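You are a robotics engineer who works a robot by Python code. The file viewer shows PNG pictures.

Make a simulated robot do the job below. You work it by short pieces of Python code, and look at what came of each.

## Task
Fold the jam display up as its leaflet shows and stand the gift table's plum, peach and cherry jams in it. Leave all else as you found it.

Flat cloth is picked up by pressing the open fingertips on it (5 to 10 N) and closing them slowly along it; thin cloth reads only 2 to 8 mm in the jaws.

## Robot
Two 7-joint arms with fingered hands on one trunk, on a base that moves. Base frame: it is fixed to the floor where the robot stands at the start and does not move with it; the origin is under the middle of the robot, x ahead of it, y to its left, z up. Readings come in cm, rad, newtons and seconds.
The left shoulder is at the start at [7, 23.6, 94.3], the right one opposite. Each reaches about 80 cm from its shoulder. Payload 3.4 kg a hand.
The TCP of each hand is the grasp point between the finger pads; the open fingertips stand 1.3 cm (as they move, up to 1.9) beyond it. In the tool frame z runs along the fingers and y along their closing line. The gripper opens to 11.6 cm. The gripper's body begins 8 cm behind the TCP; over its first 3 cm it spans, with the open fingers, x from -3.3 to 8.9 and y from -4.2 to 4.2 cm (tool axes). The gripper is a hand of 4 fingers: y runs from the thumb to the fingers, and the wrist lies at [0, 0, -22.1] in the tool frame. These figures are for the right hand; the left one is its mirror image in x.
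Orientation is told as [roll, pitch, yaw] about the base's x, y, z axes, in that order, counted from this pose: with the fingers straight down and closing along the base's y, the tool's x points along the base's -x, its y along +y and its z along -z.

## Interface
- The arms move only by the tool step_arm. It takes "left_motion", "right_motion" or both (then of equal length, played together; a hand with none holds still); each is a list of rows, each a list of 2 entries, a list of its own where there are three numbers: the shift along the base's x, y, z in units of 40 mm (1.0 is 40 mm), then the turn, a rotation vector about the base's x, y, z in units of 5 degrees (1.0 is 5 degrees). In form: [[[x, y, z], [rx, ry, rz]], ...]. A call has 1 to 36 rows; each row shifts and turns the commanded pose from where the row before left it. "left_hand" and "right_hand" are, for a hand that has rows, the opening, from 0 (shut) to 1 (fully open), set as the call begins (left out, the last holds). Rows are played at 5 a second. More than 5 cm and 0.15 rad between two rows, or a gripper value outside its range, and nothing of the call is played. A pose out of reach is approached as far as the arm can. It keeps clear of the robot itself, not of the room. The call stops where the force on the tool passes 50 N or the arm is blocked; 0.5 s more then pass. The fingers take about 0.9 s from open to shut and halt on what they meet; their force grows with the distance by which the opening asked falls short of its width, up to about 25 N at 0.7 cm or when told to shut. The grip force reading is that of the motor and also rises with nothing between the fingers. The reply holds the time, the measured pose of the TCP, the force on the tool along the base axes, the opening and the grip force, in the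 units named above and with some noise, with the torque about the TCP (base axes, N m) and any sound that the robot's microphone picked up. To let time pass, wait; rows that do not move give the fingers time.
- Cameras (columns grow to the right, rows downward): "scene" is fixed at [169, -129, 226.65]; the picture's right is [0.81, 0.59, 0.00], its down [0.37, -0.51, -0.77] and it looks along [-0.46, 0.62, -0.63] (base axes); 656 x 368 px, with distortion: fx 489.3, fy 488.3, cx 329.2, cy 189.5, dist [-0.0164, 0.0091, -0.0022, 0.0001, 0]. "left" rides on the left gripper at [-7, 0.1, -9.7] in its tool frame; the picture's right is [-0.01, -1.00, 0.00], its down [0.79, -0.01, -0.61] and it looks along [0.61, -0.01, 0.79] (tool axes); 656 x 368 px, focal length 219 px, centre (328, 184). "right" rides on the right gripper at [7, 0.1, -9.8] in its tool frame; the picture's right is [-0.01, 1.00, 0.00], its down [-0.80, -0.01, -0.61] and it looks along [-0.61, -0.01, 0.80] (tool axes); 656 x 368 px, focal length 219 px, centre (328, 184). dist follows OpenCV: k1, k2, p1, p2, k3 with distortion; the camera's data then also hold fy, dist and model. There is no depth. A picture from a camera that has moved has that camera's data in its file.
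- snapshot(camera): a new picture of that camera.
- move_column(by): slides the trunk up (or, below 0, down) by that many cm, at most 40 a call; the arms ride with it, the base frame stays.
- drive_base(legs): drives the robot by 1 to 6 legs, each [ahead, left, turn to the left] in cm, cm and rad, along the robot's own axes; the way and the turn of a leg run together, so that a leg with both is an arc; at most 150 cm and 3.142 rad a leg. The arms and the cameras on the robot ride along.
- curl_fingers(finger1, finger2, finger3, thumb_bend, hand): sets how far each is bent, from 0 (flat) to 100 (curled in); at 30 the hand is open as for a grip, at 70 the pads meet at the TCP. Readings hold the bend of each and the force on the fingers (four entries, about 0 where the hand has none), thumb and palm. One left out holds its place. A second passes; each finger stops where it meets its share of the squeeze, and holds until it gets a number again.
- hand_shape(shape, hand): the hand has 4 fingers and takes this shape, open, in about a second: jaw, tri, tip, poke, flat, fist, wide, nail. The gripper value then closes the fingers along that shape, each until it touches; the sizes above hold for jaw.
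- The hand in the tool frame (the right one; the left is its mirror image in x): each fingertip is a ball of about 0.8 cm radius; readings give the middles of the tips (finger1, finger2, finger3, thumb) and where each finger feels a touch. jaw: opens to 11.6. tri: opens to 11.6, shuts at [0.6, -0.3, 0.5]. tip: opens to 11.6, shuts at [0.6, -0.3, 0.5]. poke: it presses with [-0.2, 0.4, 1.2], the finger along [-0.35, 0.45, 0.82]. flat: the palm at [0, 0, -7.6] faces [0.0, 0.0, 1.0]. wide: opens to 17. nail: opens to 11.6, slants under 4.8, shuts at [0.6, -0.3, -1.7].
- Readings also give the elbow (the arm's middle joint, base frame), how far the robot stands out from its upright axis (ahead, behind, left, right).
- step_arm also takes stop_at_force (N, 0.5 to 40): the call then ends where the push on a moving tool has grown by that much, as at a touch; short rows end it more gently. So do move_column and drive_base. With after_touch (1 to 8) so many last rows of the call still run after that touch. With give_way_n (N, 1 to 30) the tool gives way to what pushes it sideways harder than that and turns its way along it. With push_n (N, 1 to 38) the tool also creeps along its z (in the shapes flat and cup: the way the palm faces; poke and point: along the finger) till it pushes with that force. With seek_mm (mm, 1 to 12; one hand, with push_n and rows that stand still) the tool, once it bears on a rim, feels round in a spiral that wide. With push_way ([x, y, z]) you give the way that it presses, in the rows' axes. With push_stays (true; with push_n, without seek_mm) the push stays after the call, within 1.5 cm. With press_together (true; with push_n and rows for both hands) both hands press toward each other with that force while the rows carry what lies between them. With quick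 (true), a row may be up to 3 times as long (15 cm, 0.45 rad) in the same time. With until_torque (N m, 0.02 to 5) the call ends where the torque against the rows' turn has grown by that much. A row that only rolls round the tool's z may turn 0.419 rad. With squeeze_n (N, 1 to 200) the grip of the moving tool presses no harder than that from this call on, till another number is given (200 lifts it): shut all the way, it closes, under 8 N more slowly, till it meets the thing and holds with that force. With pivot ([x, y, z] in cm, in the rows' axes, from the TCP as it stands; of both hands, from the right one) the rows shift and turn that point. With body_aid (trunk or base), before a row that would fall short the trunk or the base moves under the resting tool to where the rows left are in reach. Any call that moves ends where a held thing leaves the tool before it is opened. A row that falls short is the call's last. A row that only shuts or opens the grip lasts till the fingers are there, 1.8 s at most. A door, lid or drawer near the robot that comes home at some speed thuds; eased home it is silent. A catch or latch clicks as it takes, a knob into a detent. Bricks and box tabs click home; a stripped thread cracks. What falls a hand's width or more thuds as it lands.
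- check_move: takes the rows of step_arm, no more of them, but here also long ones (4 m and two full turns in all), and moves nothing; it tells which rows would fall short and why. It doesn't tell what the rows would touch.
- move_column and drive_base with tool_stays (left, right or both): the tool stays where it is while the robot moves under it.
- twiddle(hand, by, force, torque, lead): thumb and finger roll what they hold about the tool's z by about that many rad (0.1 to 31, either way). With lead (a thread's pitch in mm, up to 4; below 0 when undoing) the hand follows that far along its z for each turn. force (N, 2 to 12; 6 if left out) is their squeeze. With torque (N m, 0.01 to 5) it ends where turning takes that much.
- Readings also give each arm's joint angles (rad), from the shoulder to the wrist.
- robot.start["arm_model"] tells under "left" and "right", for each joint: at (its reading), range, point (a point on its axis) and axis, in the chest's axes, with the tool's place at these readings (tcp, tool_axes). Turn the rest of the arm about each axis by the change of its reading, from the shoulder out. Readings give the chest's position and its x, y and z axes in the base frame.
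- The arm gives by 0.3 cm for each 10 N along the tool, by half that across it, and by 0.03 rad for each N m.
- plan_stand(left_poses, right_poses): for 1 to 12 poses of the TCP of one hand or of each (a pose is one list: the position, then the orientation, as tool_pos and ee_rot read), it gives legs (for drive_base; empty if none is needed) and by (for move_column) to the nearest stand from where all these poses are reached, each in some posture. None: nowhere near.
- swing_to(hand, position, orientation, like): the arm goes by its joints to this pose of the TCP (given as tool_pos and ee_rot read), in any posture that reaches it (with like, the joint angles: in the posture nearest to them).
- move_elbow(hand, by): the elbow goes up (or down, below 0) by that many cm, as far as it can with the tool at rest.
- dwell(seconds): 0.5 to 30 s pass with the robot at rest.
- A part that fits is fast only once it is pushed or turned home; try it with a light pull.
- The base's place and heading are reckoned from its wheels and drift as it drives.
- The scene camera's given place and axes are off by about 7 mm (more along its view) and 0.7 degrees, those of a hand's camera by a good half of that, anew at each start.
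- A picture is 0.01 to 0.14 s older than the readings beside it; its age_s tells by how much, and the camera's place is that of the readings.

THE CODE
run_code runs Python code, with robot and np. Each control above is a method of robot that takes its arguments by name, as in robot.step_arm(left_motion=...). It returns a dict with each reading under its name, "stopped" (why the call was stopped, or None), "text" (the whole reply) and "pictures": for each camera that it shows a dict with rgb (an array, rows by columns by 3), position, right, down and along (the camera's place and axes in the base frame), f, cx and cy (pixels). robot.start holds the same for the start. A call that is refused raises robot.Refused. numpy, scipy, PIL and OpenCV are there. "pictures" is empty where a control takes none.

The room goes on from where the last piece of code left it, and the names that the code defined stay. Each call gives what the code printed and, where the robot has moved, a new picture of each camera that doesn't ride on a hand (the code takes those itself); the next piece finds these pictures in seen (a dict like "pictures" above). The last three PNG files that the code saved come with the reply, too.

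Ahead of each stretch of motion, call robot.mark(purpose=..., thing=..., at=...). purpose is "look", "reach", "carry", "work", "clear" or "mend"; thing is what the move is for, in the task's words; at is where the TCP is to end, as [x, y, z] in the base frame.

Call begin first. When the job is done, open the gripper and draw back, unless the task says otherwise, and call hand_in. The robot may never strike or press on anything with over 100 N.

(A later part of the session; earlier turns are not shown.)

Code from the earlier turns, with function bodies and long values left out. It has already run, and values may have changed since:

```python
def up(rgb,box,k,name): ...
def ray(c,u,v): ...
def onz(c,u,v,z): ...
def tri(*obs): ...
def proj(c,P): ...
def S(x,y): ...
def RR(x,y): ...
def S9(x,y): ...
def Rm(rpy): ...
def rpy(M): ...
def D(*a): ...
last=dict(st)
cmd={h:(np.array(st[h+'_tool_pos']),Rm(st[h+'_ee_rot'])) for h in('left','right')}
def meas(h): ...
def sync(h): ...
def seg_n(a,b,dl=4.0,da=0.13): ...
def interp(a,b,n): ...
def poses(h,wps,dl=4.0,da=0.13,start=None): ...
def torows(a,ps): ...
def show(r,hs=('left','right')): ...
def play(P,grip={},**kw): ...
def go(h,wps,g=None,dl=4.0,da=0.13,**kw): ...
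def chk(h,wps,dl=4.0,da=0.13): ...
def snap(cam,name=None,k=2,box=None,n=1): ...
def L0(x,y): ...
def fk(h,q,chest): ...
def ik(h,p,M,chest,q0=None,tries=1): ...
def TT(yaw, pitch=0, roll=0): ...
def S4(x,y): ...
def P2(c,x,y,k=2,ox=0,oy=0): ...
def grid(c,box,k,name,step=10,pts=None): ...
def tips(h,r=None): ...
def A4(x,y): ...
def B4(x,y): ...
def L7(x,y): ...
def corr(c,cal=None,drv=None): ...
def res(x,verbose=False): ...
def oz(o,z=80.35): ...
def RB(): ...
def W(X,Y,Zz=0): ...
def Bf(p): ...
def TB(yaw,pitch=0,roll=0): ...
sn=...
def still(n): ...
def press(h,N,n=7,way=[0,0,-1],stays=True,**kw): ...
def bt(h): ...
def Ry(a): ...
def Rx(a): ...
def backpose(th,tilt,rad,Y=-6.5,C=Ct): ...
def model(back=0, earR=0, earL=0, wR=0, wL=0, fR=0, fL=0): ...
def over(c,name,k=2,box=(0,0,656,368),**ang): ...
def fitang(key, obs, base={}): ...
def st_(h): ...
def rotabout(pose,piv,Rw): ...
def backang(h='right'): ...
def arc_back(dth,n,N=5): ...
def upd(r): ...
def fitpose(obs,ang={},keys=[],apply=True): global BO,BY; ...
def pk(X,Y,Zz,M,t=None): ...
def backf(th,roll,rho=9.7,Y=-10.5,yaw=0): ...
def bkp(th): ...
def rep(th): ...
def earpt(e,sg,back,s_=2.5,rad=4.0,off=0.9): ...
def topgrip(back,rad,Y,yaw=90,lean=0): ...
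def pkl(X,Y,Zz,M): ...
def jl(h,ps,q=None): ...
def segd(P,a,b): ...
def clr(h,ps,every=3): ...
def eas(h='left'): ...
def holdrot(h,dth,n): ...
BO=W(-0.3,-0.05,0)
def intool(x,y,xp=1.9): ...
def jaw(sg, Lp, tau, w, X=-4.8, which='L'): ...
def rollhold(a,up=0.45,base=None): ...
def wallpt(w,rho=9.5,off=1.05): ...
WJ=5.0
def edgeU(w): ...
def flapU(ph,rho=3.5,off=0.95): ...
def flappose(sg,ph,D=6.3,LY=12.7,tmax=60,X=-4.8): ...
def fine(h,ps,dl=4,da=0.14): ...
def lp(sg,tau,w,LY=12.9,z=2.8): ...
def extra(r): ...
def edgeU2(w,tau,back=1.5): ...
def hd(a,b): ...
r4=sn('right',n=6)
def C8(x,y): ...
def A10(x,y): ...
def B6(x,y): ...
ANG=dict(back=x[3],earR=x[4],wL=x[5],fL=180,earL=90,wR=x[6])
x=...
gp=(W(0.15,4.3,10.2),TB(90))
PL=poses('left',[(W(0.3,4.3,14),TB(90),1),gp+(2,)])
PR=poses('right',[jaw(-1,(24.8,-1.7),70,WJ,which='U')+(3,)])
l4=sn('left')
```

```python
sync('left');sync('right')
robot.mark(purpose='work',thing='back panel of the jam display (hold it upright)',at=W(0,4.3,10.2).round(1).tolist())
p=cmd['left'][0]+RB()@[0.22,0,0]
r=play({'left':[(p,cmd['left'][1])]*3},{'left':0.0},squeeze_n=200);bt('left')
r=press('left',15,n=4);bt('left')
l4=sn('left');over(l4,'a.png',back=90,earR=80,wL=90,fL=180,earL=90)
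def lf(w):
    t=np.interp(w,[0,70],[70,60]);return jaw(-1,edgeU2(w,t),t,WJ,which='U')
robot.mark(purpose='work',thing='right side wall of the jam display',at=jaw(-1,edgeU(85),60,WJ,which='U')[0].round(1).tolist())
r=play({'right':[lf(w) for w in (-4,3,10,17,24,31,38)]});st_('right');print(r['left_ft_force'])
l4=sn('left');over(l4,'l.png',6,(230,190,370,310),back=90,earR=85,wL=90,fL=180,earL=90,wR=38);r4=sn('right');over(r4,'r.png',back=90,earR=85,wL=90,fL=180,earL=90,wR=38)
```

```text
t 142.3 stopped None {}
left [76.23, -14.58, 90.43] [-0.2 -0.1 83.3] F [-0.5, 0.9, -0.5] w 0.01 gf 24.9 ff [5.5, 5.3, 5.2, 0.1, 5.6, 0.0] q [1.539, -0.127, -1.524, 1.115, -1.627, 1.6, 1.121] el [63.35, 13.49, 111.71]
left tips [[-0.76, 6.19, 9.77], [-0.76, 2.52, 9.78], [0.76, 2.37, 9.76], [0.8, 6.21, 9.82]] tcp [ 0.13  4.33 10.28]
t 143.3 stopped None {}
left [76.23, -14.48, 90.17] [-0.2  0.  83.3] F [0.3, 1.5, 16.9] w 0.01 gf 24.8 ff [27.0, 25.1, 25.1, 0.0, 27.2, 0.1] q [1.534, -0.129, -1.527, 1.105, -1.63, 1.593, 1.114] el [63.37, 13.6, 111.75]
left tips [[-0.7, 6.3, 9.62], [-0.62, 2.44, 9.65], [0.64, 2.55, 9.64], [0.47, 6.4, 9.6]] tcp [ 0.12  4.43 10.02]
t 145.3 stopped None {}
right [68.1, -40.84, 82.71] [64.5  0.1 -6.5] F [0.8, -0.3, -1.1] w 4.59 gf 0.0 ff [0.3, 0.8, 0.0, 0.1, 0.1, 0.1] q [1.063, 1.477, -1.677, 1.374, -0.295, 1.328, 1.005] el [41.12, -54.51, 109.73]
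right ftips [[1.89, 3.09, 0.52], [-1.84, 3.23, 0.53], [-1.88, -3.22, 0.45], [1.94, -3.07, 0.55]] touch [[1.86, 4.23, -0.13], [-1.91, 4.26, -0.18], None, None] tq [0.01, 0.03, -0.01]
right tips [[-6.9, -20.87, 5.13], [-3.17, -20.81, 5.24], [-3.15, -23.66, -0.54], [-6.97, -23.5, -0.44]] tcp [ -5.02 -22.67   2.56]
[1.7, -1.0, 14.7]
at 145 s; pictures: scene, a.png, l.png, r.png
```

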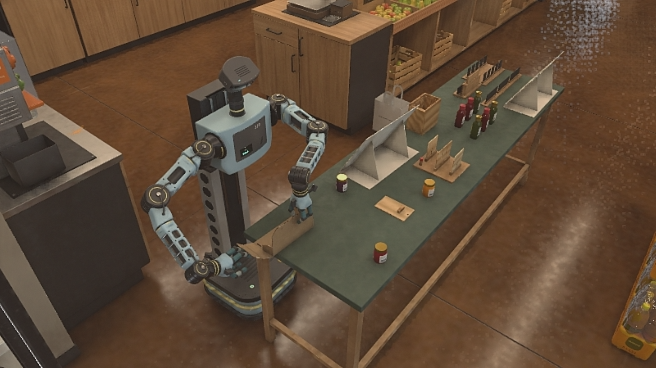

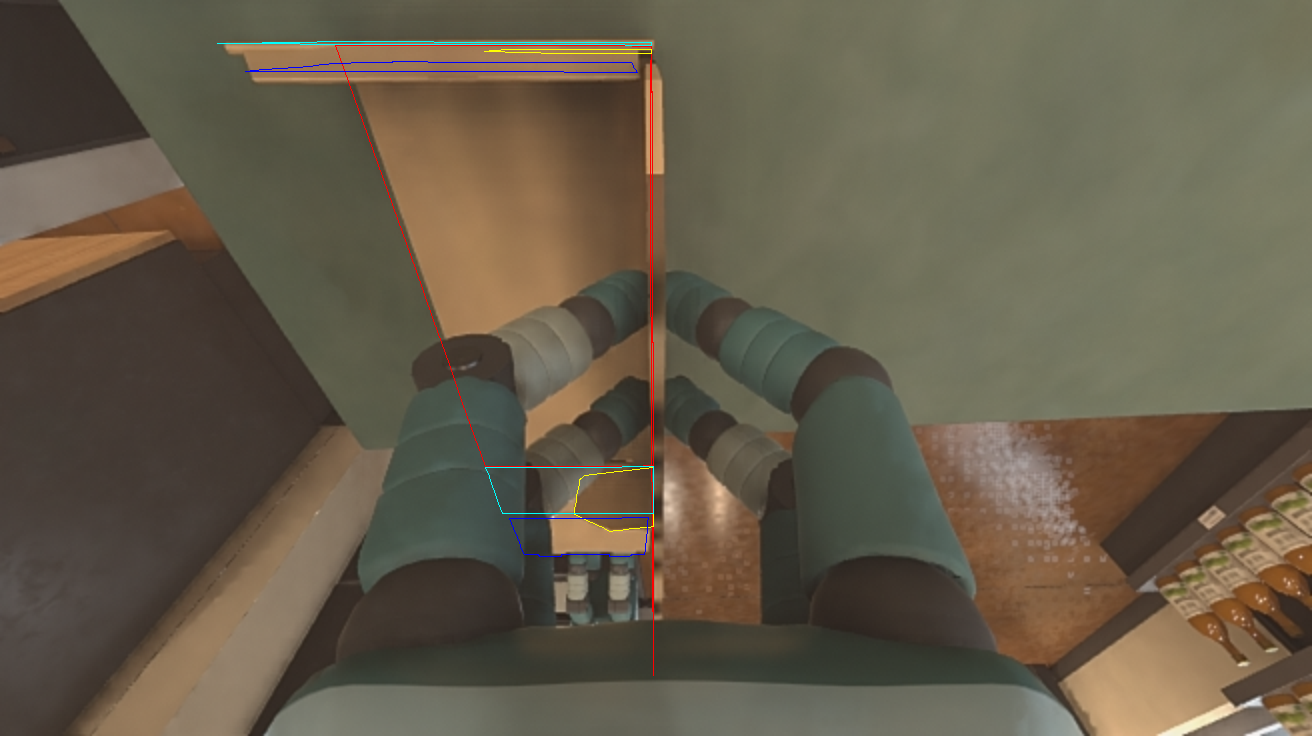

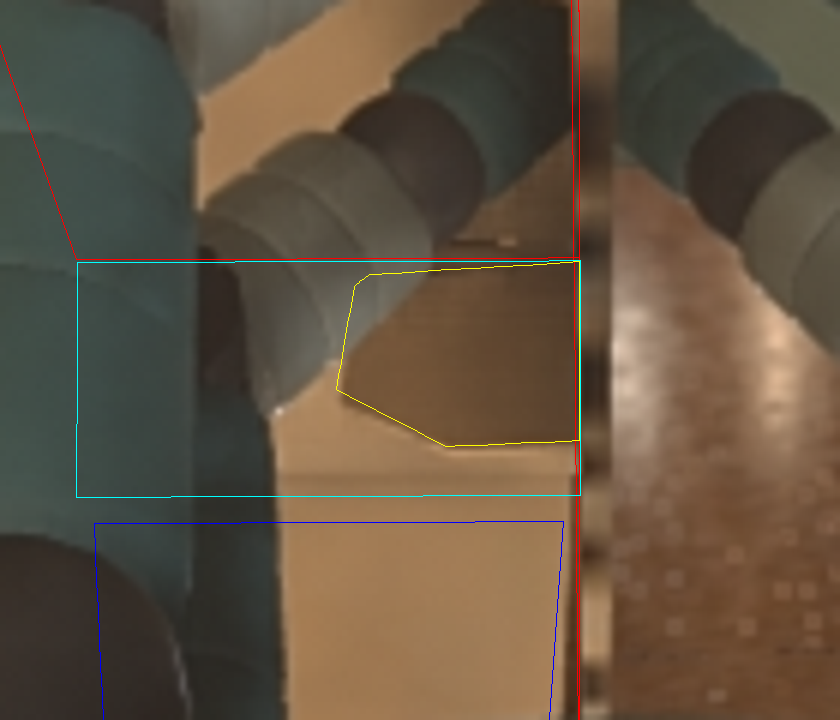

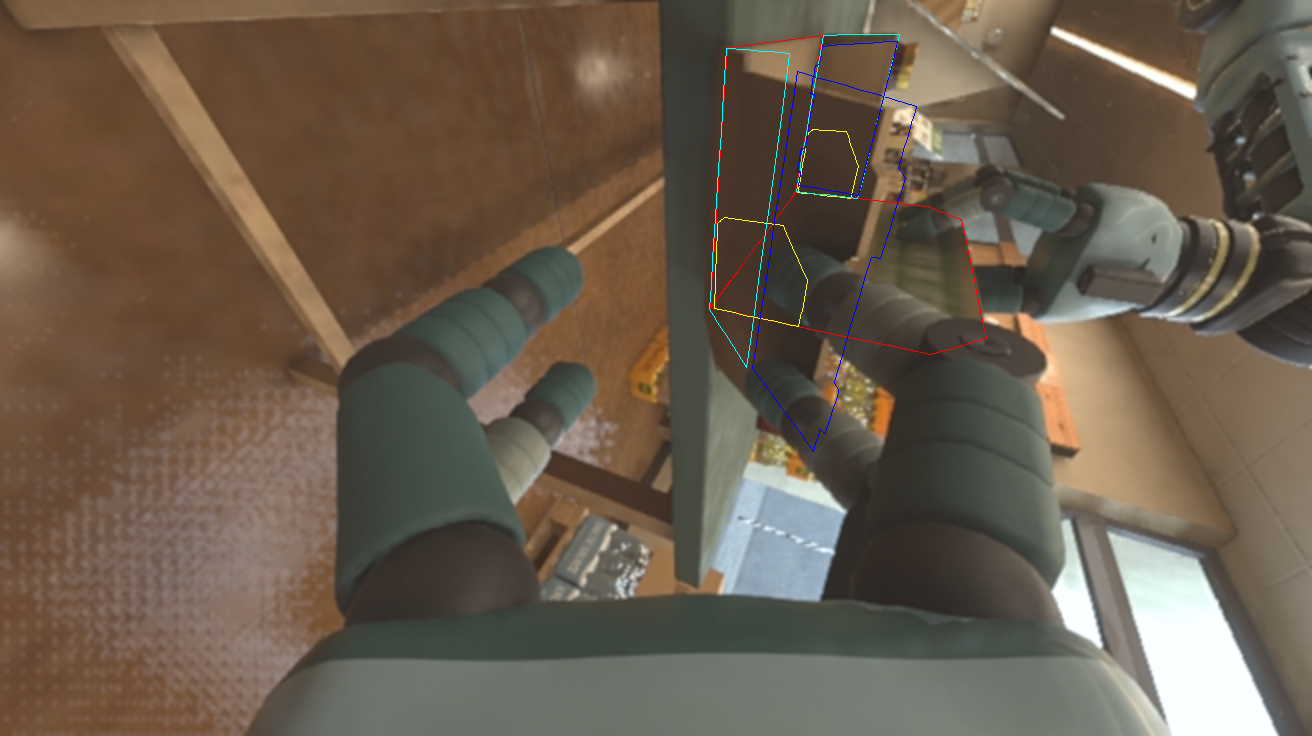

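```python
r=play({'right':[lf(w) for w in (46,54,62)]+[jaw(-1,edgeU(w),60,WJ,which='U') for w in (70,78,85)]});st_('right');print(r['left_ft_force'])
l4=sn('left');over(l4,'l.png',6,(230,190,370,310),back=90,earR=90,wL=90,fL=180,earL=90,wR=82,fR=8);r4=sn('right');over(r4,'r.png',back=90,earR=90,wL=90,fL=180,earL=90,wR=82,fR=8)
```

```text
t 147.6 stopped None {}
right [68.93, -33.82, 87.41] [60.  -0.1 -6.2] F [-0.4, -0.5, 0.3] w 4.64 gf 0.0 ff [0.8, 0.1, 0.1, 0.0, 0.1, 0.0] q [1.141, 1.574, -1.578, 1.74, -0.478, 1.117, 1.312] el [39.33, -54.81, 111.11]
right ftips [[1.96, 3.19, 0.49], [-1.84, 3.23, 0.53], [-1.88, -3.22, 0.45], [1.94, -3.07, 0.55]] touch [[2.12, 3.47, 1.27], None, None, None] tq [0.04, 0.0, 0.02]
right tips [[-6.95, -13.59, 9.78], [-3.15, -13.52, 9.79], [-3.09, -16.82, 4.25], [-6.91, -16.67, 4.32]] tcp [ -4.98 -15.61   7.26]
[1.0, -1.2, 14.9]
at 148 s; pictures: scene, l.png, r.png
```

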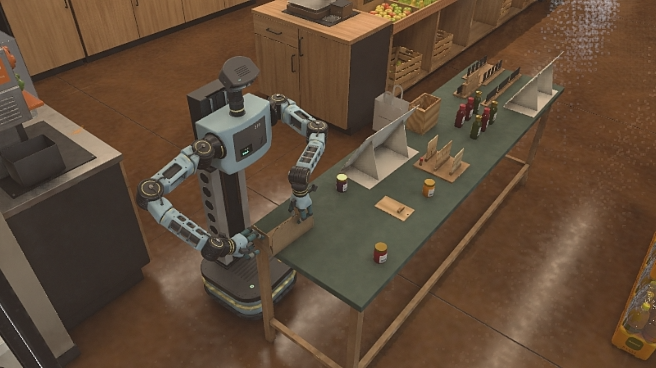

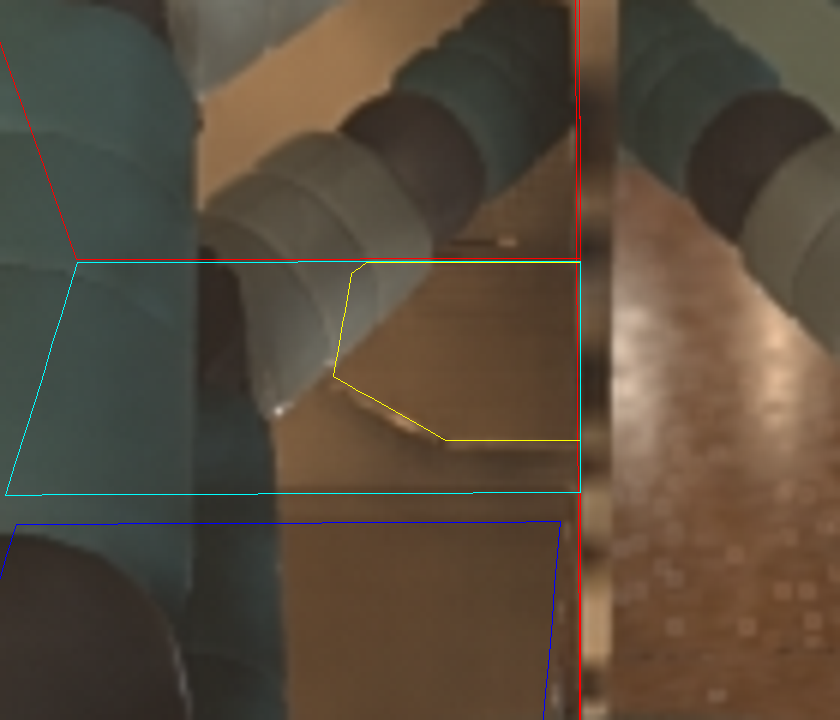

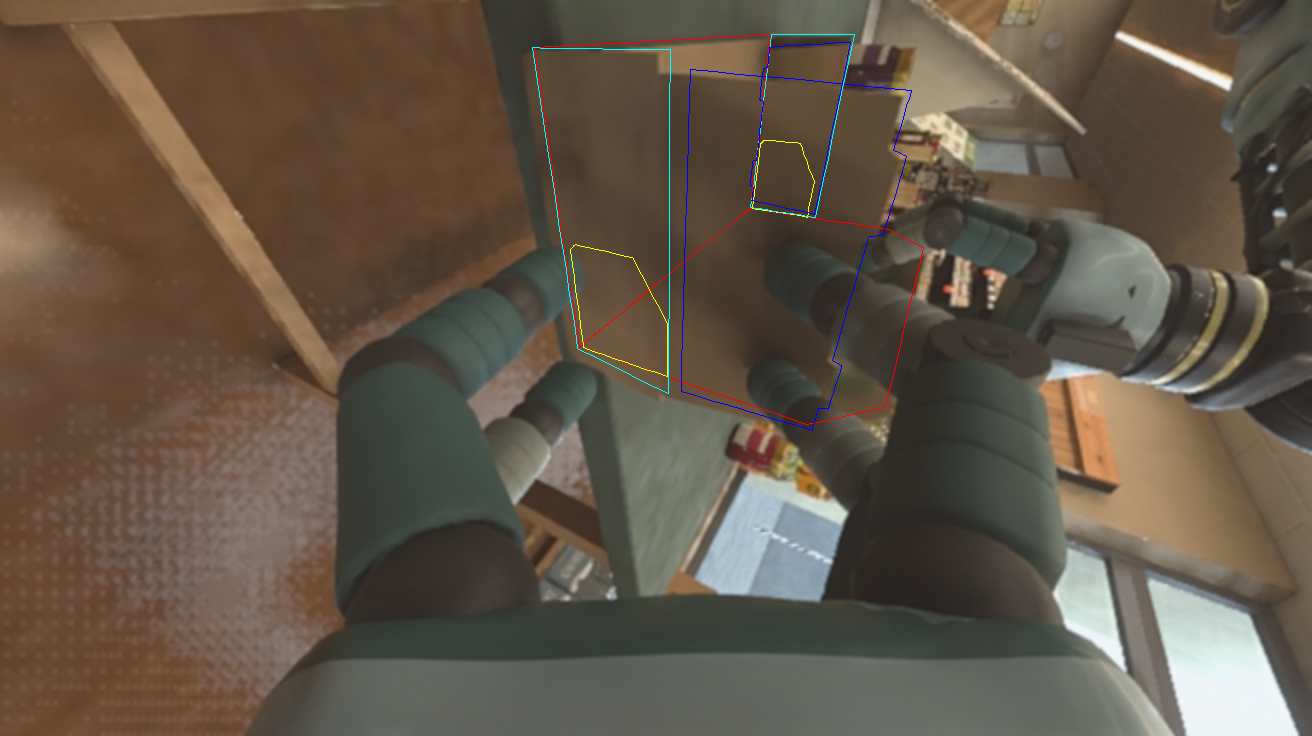

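```python
robot.mark(purpose='work',thing='right flap of the jam display',at=lp(-1,0,1.0,12.65)[0].round(1).tolist())
r=play({'right':[flappose(-1,ph,LY=12.85) for ph in (0,15,30,45,56,67,78,89,100)]});st_('right');print(r['left_ft_force'])
r4=sn('right');over(r4,'a.png',back=90,earR=90,wL=90,fL=180,earL=90,wR=90,fR=97)
if np.linalg.norm(r['right_ft_force'])<6 and max(r['right_finger forces'][:2])>0.4:
    for w,taus,LY in ((4.0,(28,21),12.95),(3.2,(14,7),13.0),(2.3,(3,2),12.9)):
        r=play({'right':[lp(-1,t,w,LY) for t in taus]},{'right':w/11.6},squeeze_n=8);st_('right')
        if np.linalg.norm(r['right_ft_force'])>12: break
    r4=sn('right');over(r4,'r.png',back=90,earR=90,wL=90,fL=180,earL=90,wR=88,fR=158)
```

```text
t 150.0 stopped None {}
right [69.58, -28.72, 85.23] [34.1 -0.2 -6.4] F [-1.9, -2.2, 2.3] w 4.85 gf 0.1 ff [0.8, 1.0, 0.9, 0.0, 0.7, 0.0] q [1.223, 1.473, -1.499, 2.03, -1.19, 1.004, 2.042] el [42.29, -54.64, 110.88]
right ftips [[1.88, 3.16, 0.41], [-1.99, 3.17, 0.39], [-1.93, -3.22, 0.52], [1.83, -3.19, 0.42]] touch [[1.9, 2.81, 0.97], [-1.9, 2.86, 1.02], [-1.94, -2.7, 0.9], [1.83, -2.61, 0.78]] tq [0.01, -0.02, -0.02]
right tips [[-6.78, -7.62, 6.51], [-2.91, -7.62, 6.54], [-2.96, -12.84, 2.85], [-6.72, -12.87, 2.94]] tcp [ -4.9  -10.46   5.08]
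[1.4, -0.7, 13.9]
t 151.1 stopped None {}
right [69.59, -28.73, 84.44] [20.9  0.1 -6.4] F [-0.1, -2.1, 0.7] w 3.85 gf 1.1 ff [0.8, 1.2, 1.5, 0.1, 1.0, 0.0] q [1.269, 1.386, -1.489, 2.089, -1.459, 1.154, 2.321] el [44.23, -53.97, 110.55]
right ftips [[1.85, 2.54, 0.45], [-1.9, 2.54, 0.4], [-1.92, -2.67, 0.43], [1.71, -2.69, 0.39]] touch [[1.89, 1.98, 0.89], [-1.94, 2.02, 0.85], [-1.95, -1.94, 0.7], [1.88, -2.02, 0.65]] tq [0.05, -0.03, 0.04]
right tips [[-6.74, -7.94, 4.78], [-2.99, -7.96, 4.82], [-2.97, -12.81, 2.93], [-6.6, -12.85, 2.97]] tcp [ -4.89 -10.47   4.29]
t 152.5 stopped None {}
right [69.53, -28.95, 83.79] [ 6.9  0.2 -6.4] F [-0.5, 0.0, 2.0] w 3.38 gf 5.6 ff [1.5, 1.8, 2.3, 0.0, 0.4, 0.0] q [1.353, 1.25, -1.562, 2.108, -1.663, 1.339, 2.541] el [47.68, -53.04, 110.43]
right ftips [[1.89, 2.2, 0.28], [-1.95, 2.24, 0.42], [-1.94, -2.26, 0.33], [1.72, -2.29, 0.38]] touch [[1.95, 1.71, 0.78], [-1.85, 1.68, 0.83], [-1.82, -1.59, 0.47], [1.88, -1.57, 0.51]] tq [0.0, 0.01, -0.02]
right tips [[-6.81, -8.48, 3.64], [-2.97, -8.42, 3.49], [-2.99, -12.9, 3.03], [-6.65, -12.93, 2.99]] tcp [ -4.92 -10.7    3.64]
t 153.6 stopped stopped in row 2 (right hand): the held thing left the tool; the commanded pose is now the measured one {}
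right [69.56, -29.15, 83.56] [ 3.   0.2 -6.4] F [-0.7, 1.8, 0.8] w 3.33 gf 4.8 ff [1.2, 1.5, 0.9, 0.0, 0.1, 0.0] q [1.358, 1.213, -1.569, 2.108, -1.707, 1.396, 2.588] el [48.72, -52.03, 110.16]
right ftips [[1.95, 2.12, 0.31], [-1.94, 2.21, 0.28], [-1.94, -1.99, 0.33], [1.78, -2.38, 0.3]] touch [[1.96, 1.61, 0.65], [-1.88, 1.56, 0.71], [-1.98, -1.32, 0.4], None] tq [0.05, 0.05, 0.01]
right tips [[-6.82, -8.76, 3.22], [-2.93, -8.67, 3.24], [-2.93, -12.86, 2.97], [-6.65, -13.25, 2.99]] tcp [ -4.87 -10.89   3.41]
at 155 s; pictures: scene, a.png, r.png
```

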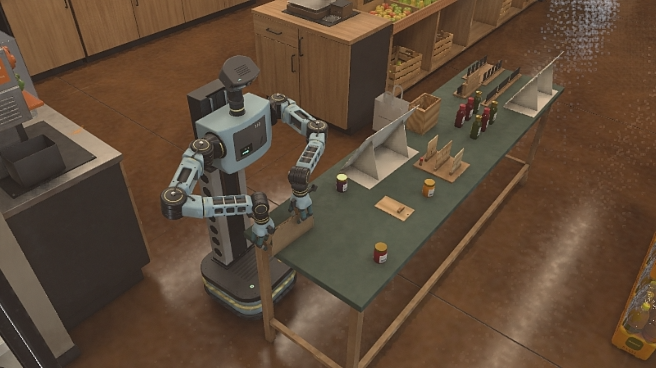

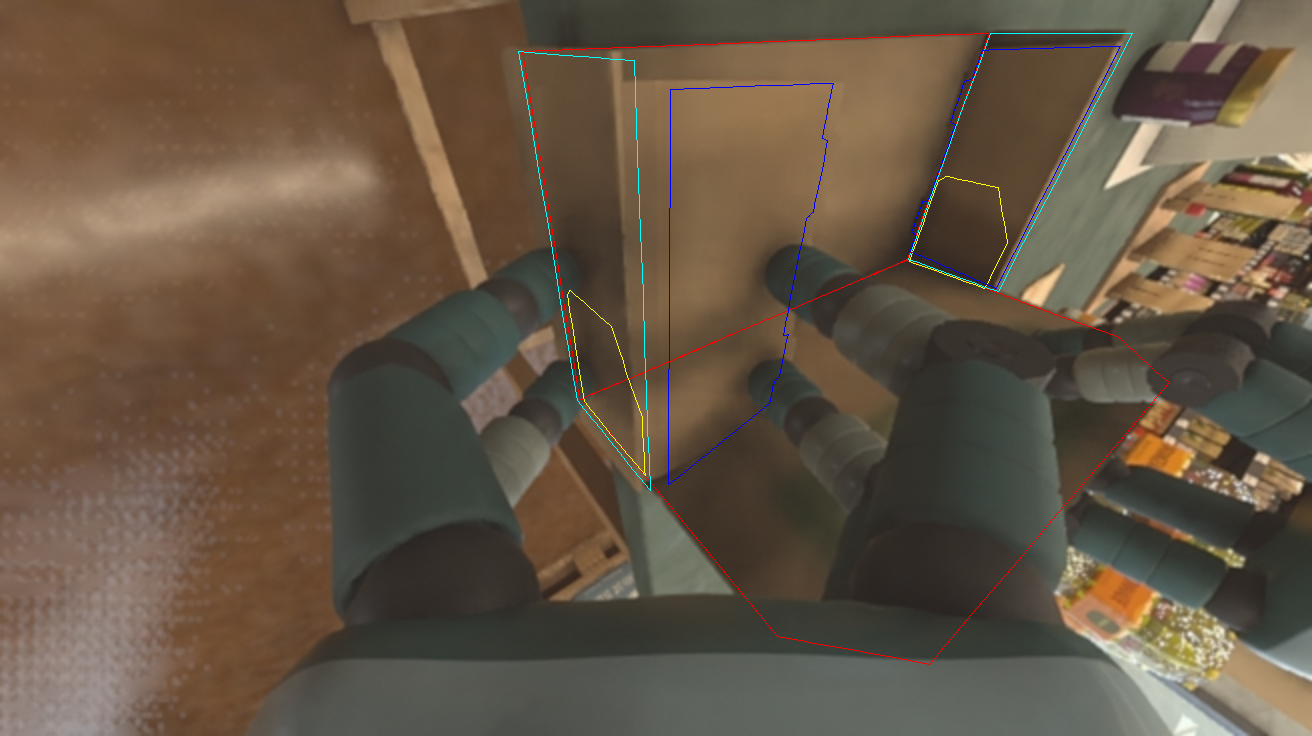

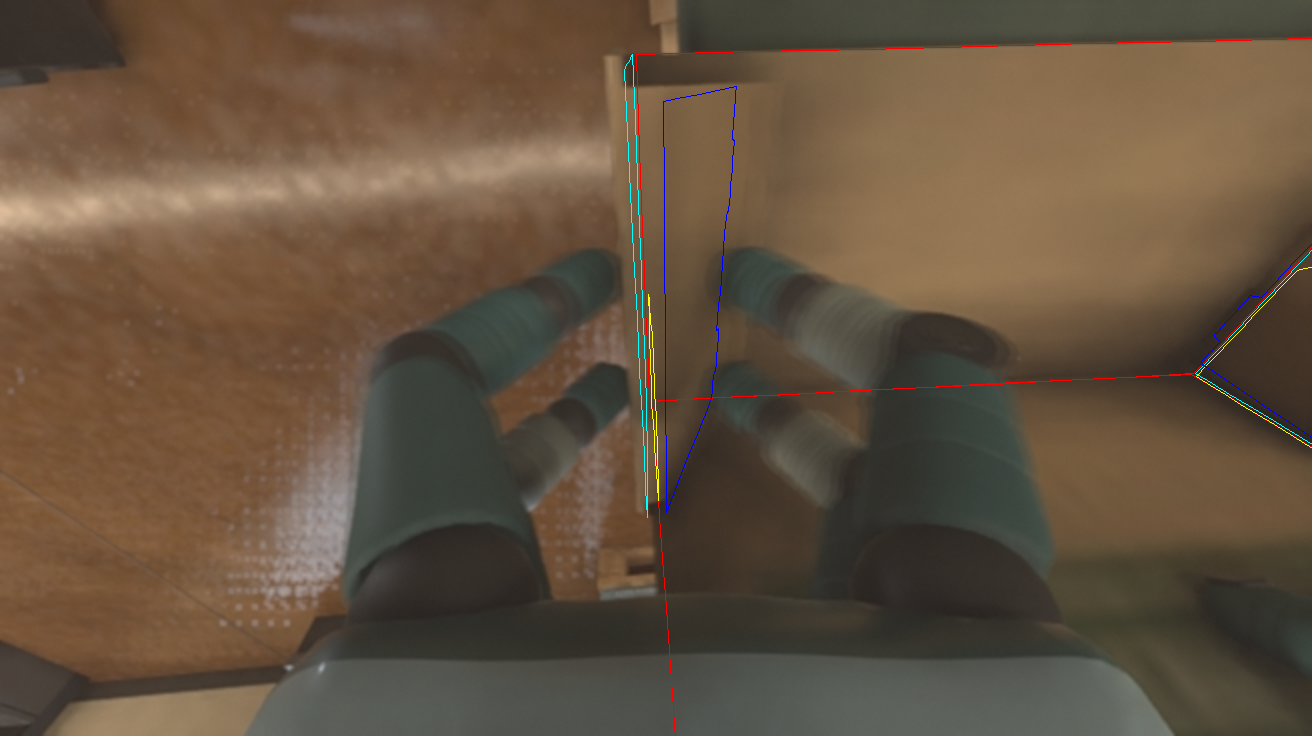

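```python
import inspect
r=upd(robot.dwell(seconds=0.5)); st_('right'); print(last['right_width'],last['right_ft_force'],last['right_finger forces'], cmd['right'][0], Bf(cmd['right'][0]))
c=sn('right','r_a.png',2); s1=sn('scene','s_a.png',4,(230,120,430,260))
```

```text
right ftips [[1.86, 1.54, 0.34], [-1.92, 1.52, 0.3], [-1.86, -1.84, 0.35], [1.75, -1.91, 0.3]] touch [[1.84, 1.0, 0.61], [-1.85, 0.97, 0.51], [-1.89, -1.19, 0.34], [1.94, -1.2, 0.33]] tq [0.0, -0.01, -0.05]
right tips [[-6.79, -9.4, 3.09], [-3.01, -9.43, 3.12], [-3.08, -12.78, 2.89], [-6.69, -12.85, 2.94]] tcp [ -4.93 -10.96   3.34]
2.65 [-0.6, -2.2, -0.7] [1.6, 2.0, 4.6, 0.0, 2.6, 0.1] [ 69.56 -29.15  83.56] [ -4.87187762 -10.89407477   3.41      ]
at 156 s; pictures: scene, r_a.png, s_a.png
```

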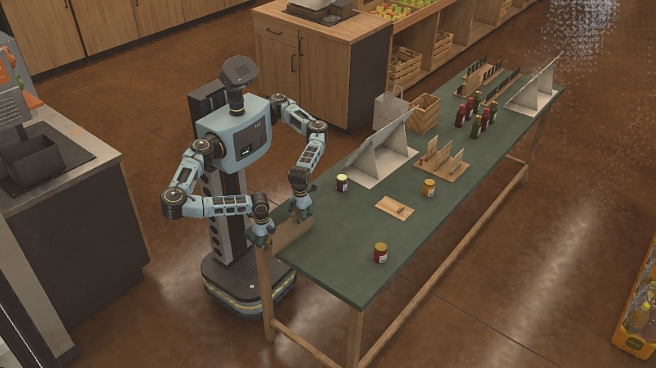

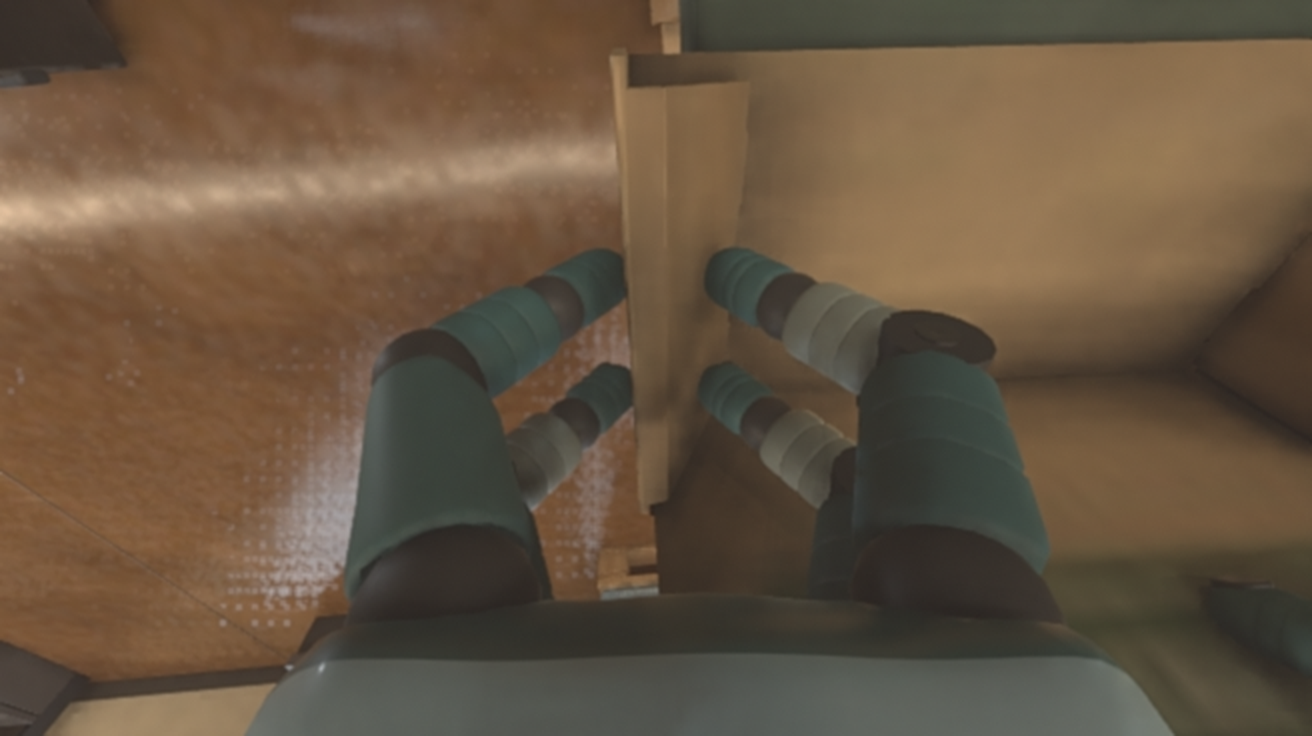

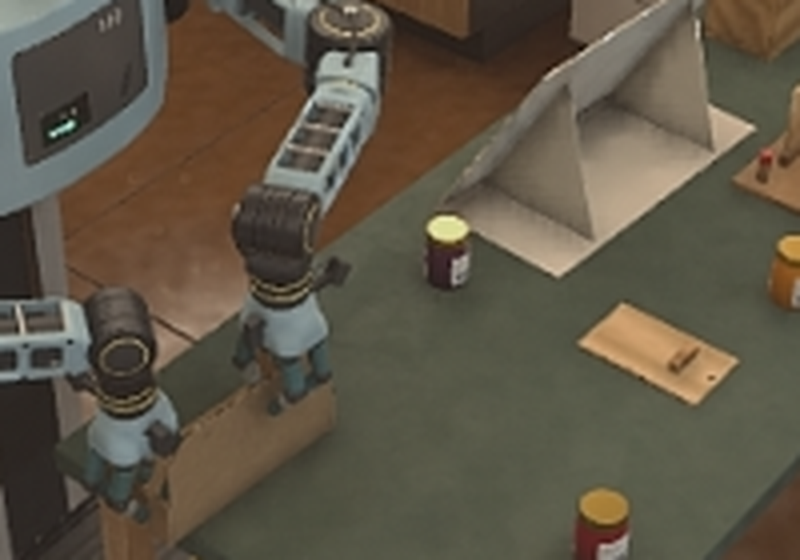

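```python
robot.mark(purpose="work",thing="jam display's right flap",at=W(-4.9,-11.55,3.35).round(1).tolist())
M=cmd['right'][1]
p0=(W(-4.87,-11.5,3.35),M)
ps=poses('right',[(p0[0],M,4)])
piv=W(-4.87,-12.4,2.9)
RBm=RB()
for k in range(1,4):
    ps.append(rotabout(p0,piv,RBm@Rx(2.5*k)@RBm.T))
ps+=[ps[-1]]*2
print([Bf(p[0]).round(2).tolist() for p in ps], (RBm.T@ps[-1][1]).round(2))
```

```text
[[-4.87, -11.05, 3.39], [-4.87, -11.2, 3.38], [-4.87, -11.35, 3.36], [-4.87, -11.5, 3.35], [-4.87, -11.52, 3.39], [-4.87, -11.54, 3.43], [-4.87, -11.57, 3.46], [-4.87, -11.57, 3.46], [-4.87, -11.57, 3.46]] [[-1.    0.   -0.  ]
 [-0.    0.98  0.18]
 [ 0.    0.18 -0.98]]
at 156 s; pictures: none, as the robot has not moved
```

```python
r=play({'right':ps},{'right':0.0},squeeze_n=15);extra(r);st_('right');print(last['right_finger forces'])
c=sn('right','r_a.png',2)
```

```text
t 157.7 stopped None {}
right [69.46, -29.79, 83.58] [10.7 -0.1 -6.7] F [1.1, 3.3, -0.4] w 2.18 gf 15.5 ff [10.5, 9.5, 10.9, 0.0, 7.7, 0.0] q [1.323, 1.316, -1.545, 2.107, -1.62, 1.274, 2.468] el [46.15, -53.25, 110.65]
extra ["right joints allow a turn about the tool's z of: [0.524, -5.411]"]
right ftips [[2.0, 1.43, 0.29], [-1.94, 1.44, 0.26], [-1.87, -1.29, 0.27], [1.78, -1.42, 0.2]] touch [[1.87, 0.97, 0.4], [-1.96, 0.88, 0.44], [-1.92, -0.83, 0.21], [1.97, -0.79, 0.27]] tq [-0.03, 0.0, -0.06]
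right tips [[-6.89, -10.07, 3.41], [-2.95, -10.09, 3.44], [-3.04, -12.77, 2.93], [-6.69, -12.89, 2.97]] tcp [ -4.9  -11.54   3.43]
[10.5, 9.5, 10.9, 0.0, 7.7, 0.0]
at 158 s; pictures: scene, r_a.png
```

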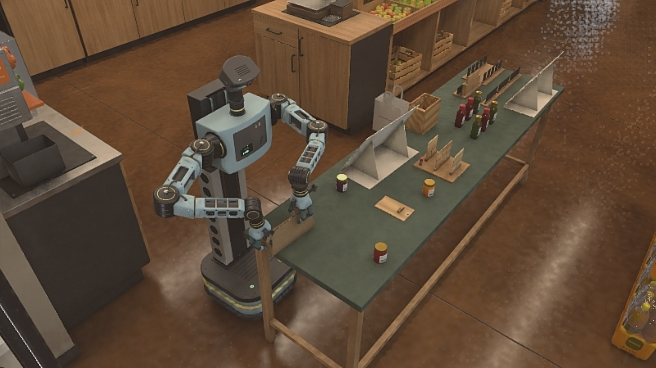

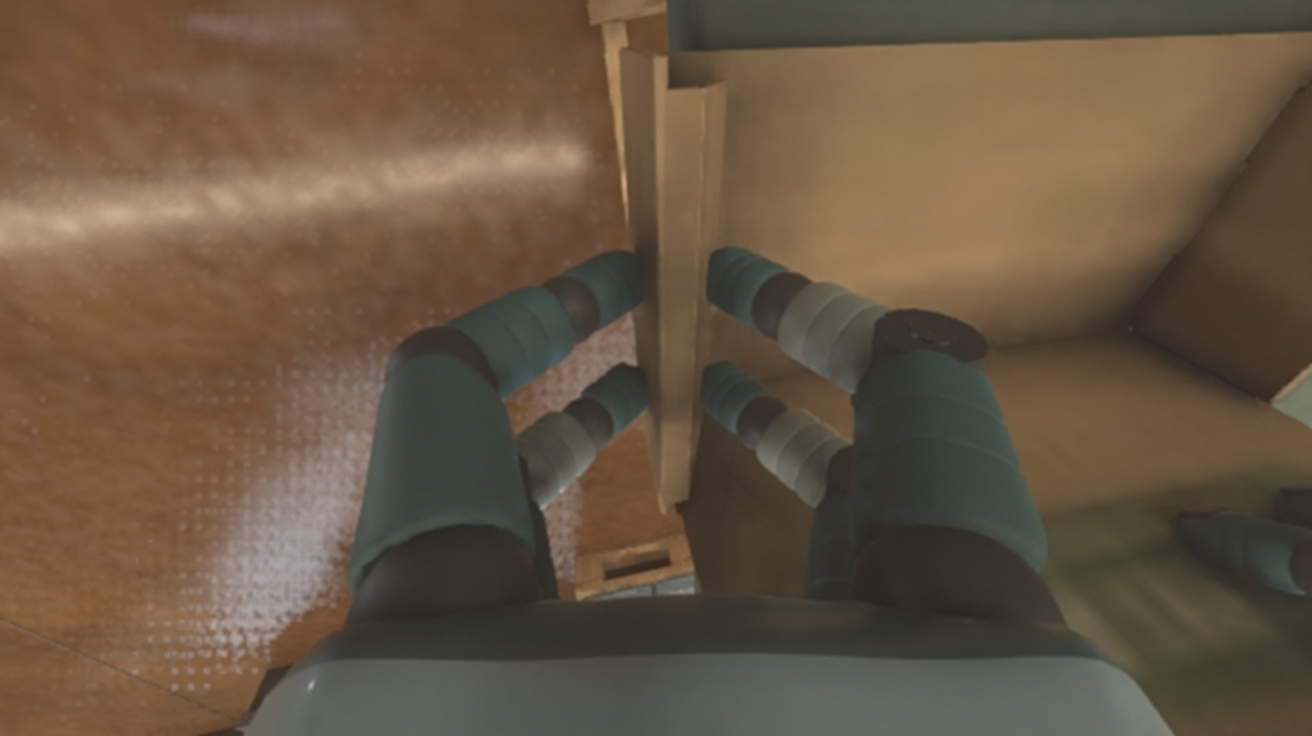

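```python
p0=cmd['right'];ps=[]
for k in range(1,4):
    q=rotabout(p0,piv,RBm@Rx(2.5*k)@RBm.T)
    ps.append((q[0]+np.array([0,0,0.03*k]),q[1]))
ps+=[ps[-1]]*2
r=play({'right':ps},{'right':0.0});extra(r);st_('right');print(last['right_finger forces'])
c=sn('right','r_a.png',2)
```

```text
t 158.8 stopped None {}
right [69.31, -29.94, 83.63] [17.7  0.3 -6.5] F [-1.0, 2.1, -3.2] w 2.15 gf 15.0 ff [9.5, 9.3, 11.4, 0.1, 8.1, 0.0] q [1.292, 1.384, -1.531, 2.086, -1.508, 1.173, 2.34] el [44.35, -53.88, 110.69]
extra ["right joints allow a turn about the tool's z of: [0.524, -5.236]"]
right ftips [[1.96, 1.51, 0.28], [-1.94, 1.44, 0.26], [-1.9, -1.24, 0.24], [1.89, -1.25, 0.24]] touch [[1.92, 0.88, 0.28], [-1.88, 0.93, 0.34], [-1.89, -0.87, 0.34], [1.91, -0.76, 0.29]] tq [-0.13, 0.01, -0.07]
right tips [[-6.99, -10.18, 3.68], [-3.09, -10.26, 3.66], [-3.14, -12.82, 2.86], [-6.93, -12.82, 2.88]] tcp [ -5.03 -11.71   3.48]
[9.5, 9.3, 11.4, 0.1, 8.1, 0.0]
at 159 s; pictures: scene, r_a.png
```

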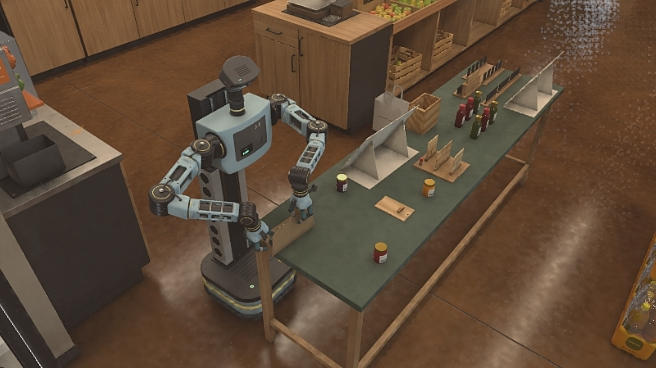

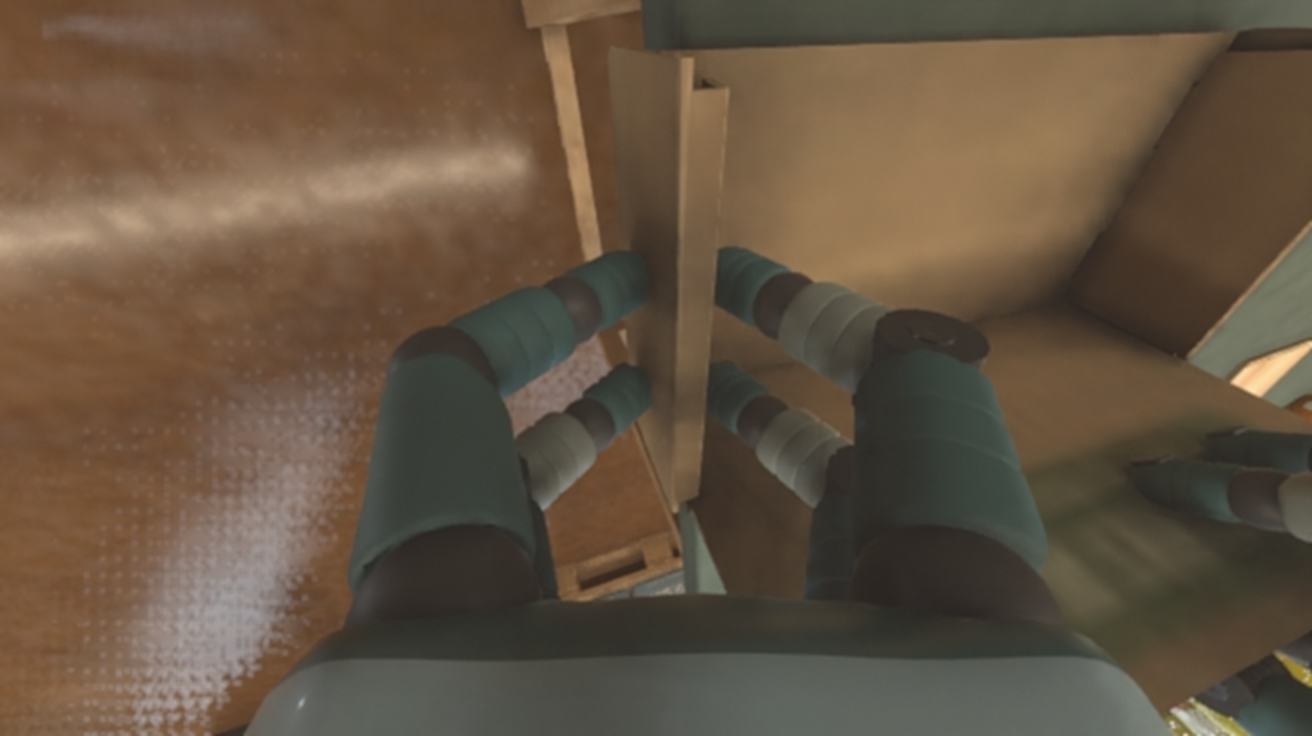

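```python
cl=sn('left','l_a.png',2); print(Bf(cl['position']), RB().T@cl['along'])
up(c['rgb'],(280,0,420,280),5,'r_b.png')
```

```text
[ 0.04234072 11.95409708 20.11175327] [ 0.00831865 -0.60388872 -0.79704672]
at 159 s; pictures: l_a.png, r_b.png
```

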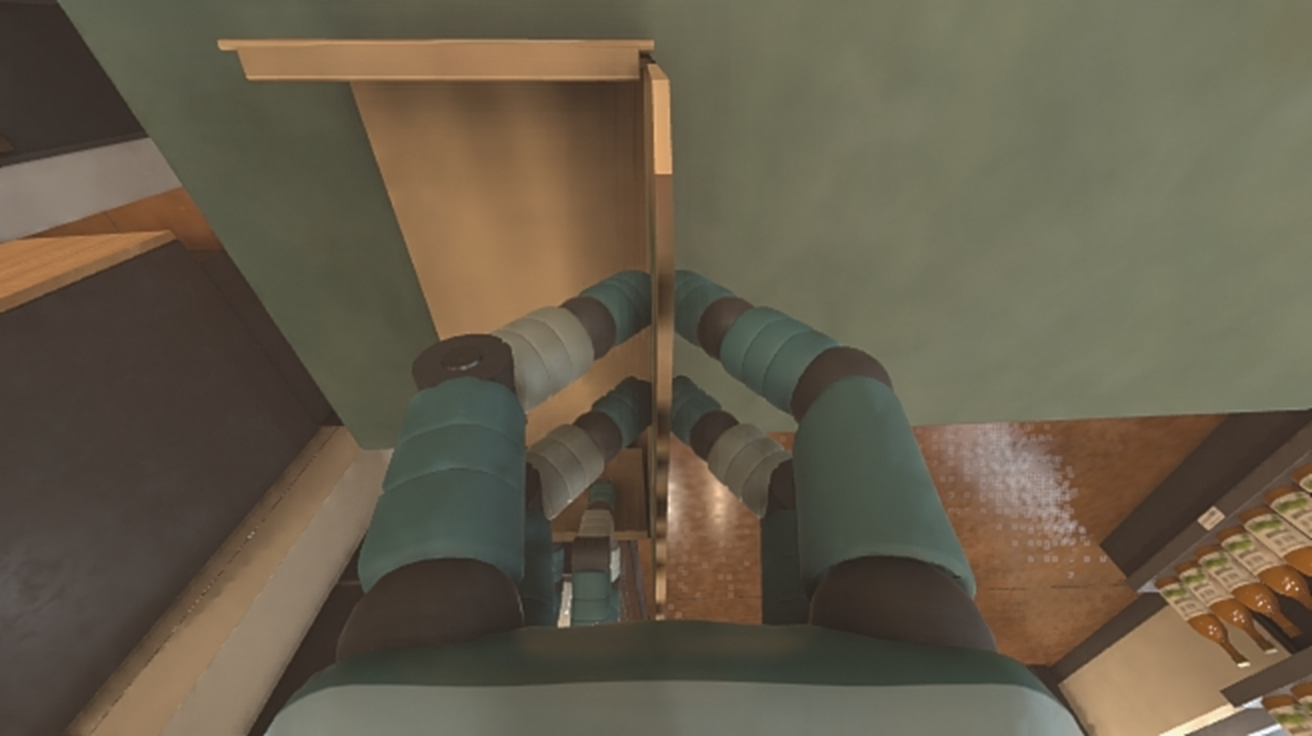

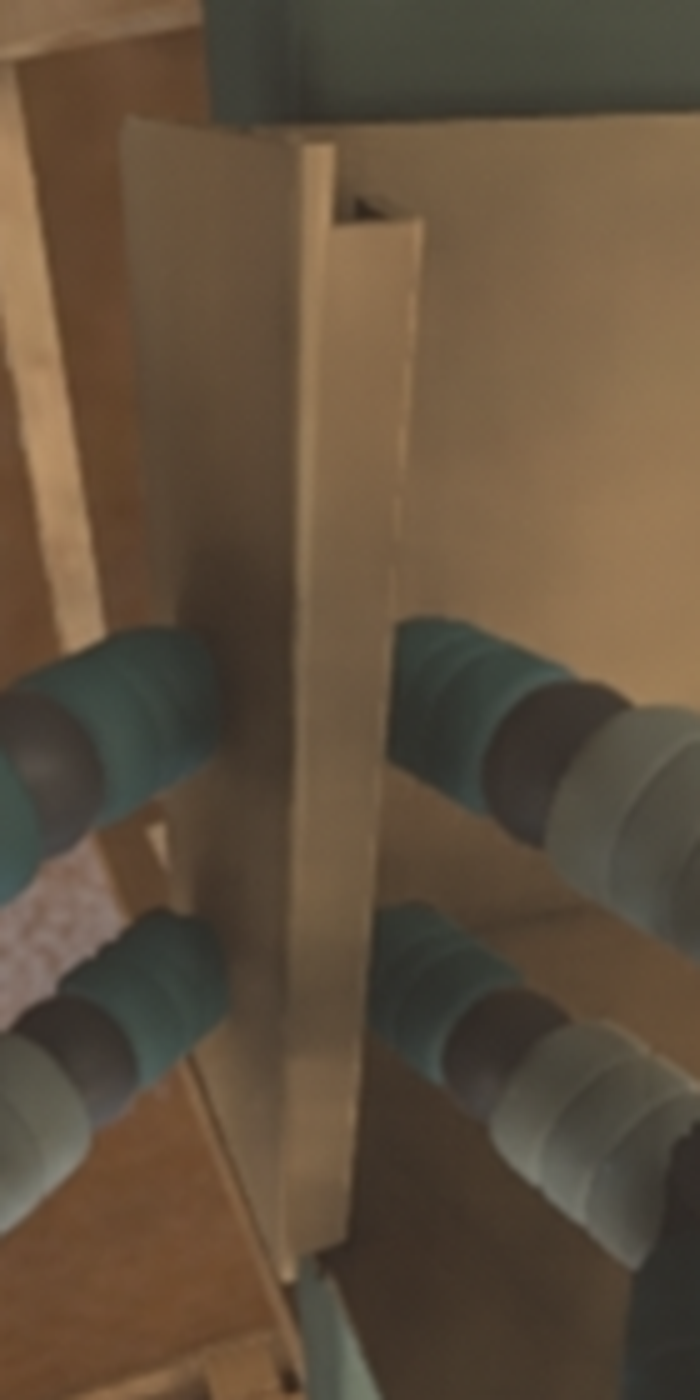

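```python
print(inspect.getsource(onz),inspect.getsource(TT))
zt=BO[2]
def bz(c,u,v,Z): return Bf(onz(c,u,v,zt+Z)) if onz.__code__.co_argcount==4 else Bf(onz(c,(u,v),zt+Z))
for n,(u,v,Z) in dict(top_out=(340.8,28.6,5.65),top_in=(346.6,28.6,5.65),flaptop=(364.6,43.6,5.65),bot=(305.4,23.6,0),rear_top_out=(336,256,5.65),rear_flaptop=(349.5,248,5.65),lw_bot=(615,17,0.3)).items(): print(n,bz(c,u-.4,v-.4,Z).round(2))
# previous camera
pn,Mn=meas('right');Mp=Rm(np.radians([10.7,-0.1,-6.7]));pp=np.array([69.46,-29.79,83.58]);D=Mp@Mn.T
cp=dict(c);cp['position']=pp+D@(c['position']-pn)
for k in('right','down','along'): cp[k]=D@c[k]
for n,(u,v,Z) in dict(top_out=(328,27.5,5.65),flaptop=(354,43,5.65),flapbot=(362.5,41,0.4),bot=(311,24,0)).items(): print('prev',n,bz(cp,u-.25,v-.25,Z).round(2))
```

```text
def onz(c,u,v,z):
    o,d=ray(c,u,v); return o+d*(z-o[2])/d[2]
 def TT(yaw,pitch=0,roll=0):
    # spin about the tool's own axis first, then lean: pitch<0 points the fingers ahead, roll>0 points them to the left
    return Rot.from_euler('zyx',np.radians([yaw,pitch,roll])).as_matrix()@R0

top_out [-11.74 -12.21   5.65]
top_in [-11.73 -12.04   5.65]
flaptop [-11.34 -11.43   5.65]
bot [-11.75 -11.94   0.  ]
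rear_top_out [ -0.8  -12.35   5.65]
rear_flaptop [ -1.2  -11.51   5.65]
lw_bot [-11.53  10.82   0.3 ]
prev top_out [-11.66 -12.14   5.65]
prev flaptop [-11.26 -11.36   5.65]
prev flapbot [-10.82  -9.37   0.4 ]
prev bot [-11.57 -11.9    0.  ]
at 159 s; pictures: none, as the robot has not moved
```

```python
p0=cmd['right'];ps=[]
for k in range(1,3):
    ps.append(rotabout(p0,piv,RBm@Rx(1.5*k)@RBm.T))
ps+=[ps[-1]]*3
r=play({'right':ps},{'right':0.0},squeeze_n=25);extra(r);st_('right');print(last['right_finger forces'])
c=sn('right','r_a.png',2)
```

```text
t 159.8 stopped None {}
right [69.37, -29.93, 83.63] [20.9 -0.1 -6.6] F [-2.3, -0.3, -4.7] w 1.84 gf 25.4 ff [16.1, 17.1, 18.1, 0.0, 15.5, 0.1] q [1.274, 1.414, -1.527, 2.077, -1.457, 1.124, 2.279] el [43.57, -53.91, 110.59]
extra ["right joints allow a turn about the tool's z of: [0.698, -5.236]"]
right ftips [[1.91, 0.88, 0.23], [-1.89, 0.88, 0.23], [-1.95, -1.0, 0.1], [1.93, -1.12, 0.05]] touch [[1.99, 0.48, -0.03], [-1.92, 0.49, -0.06], [-1.88, -0.66, 0.32], [1.91, -0.58, 0.4]] tq [-0.22, 0.01, 0.0]
right tips [[-6.88, -10.78, 3.58], [-3.08, -10.79, 3.58], [-3.03, -12.6, 3.03], [-6.91, -12.71, 3.03]] tcp [ -4.97 -11.69   3.48]
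[16.1, 17.1, 18.1, 0.0, 15.5, 0.1]
at 160 s; pictures: scene, r_a.png
```

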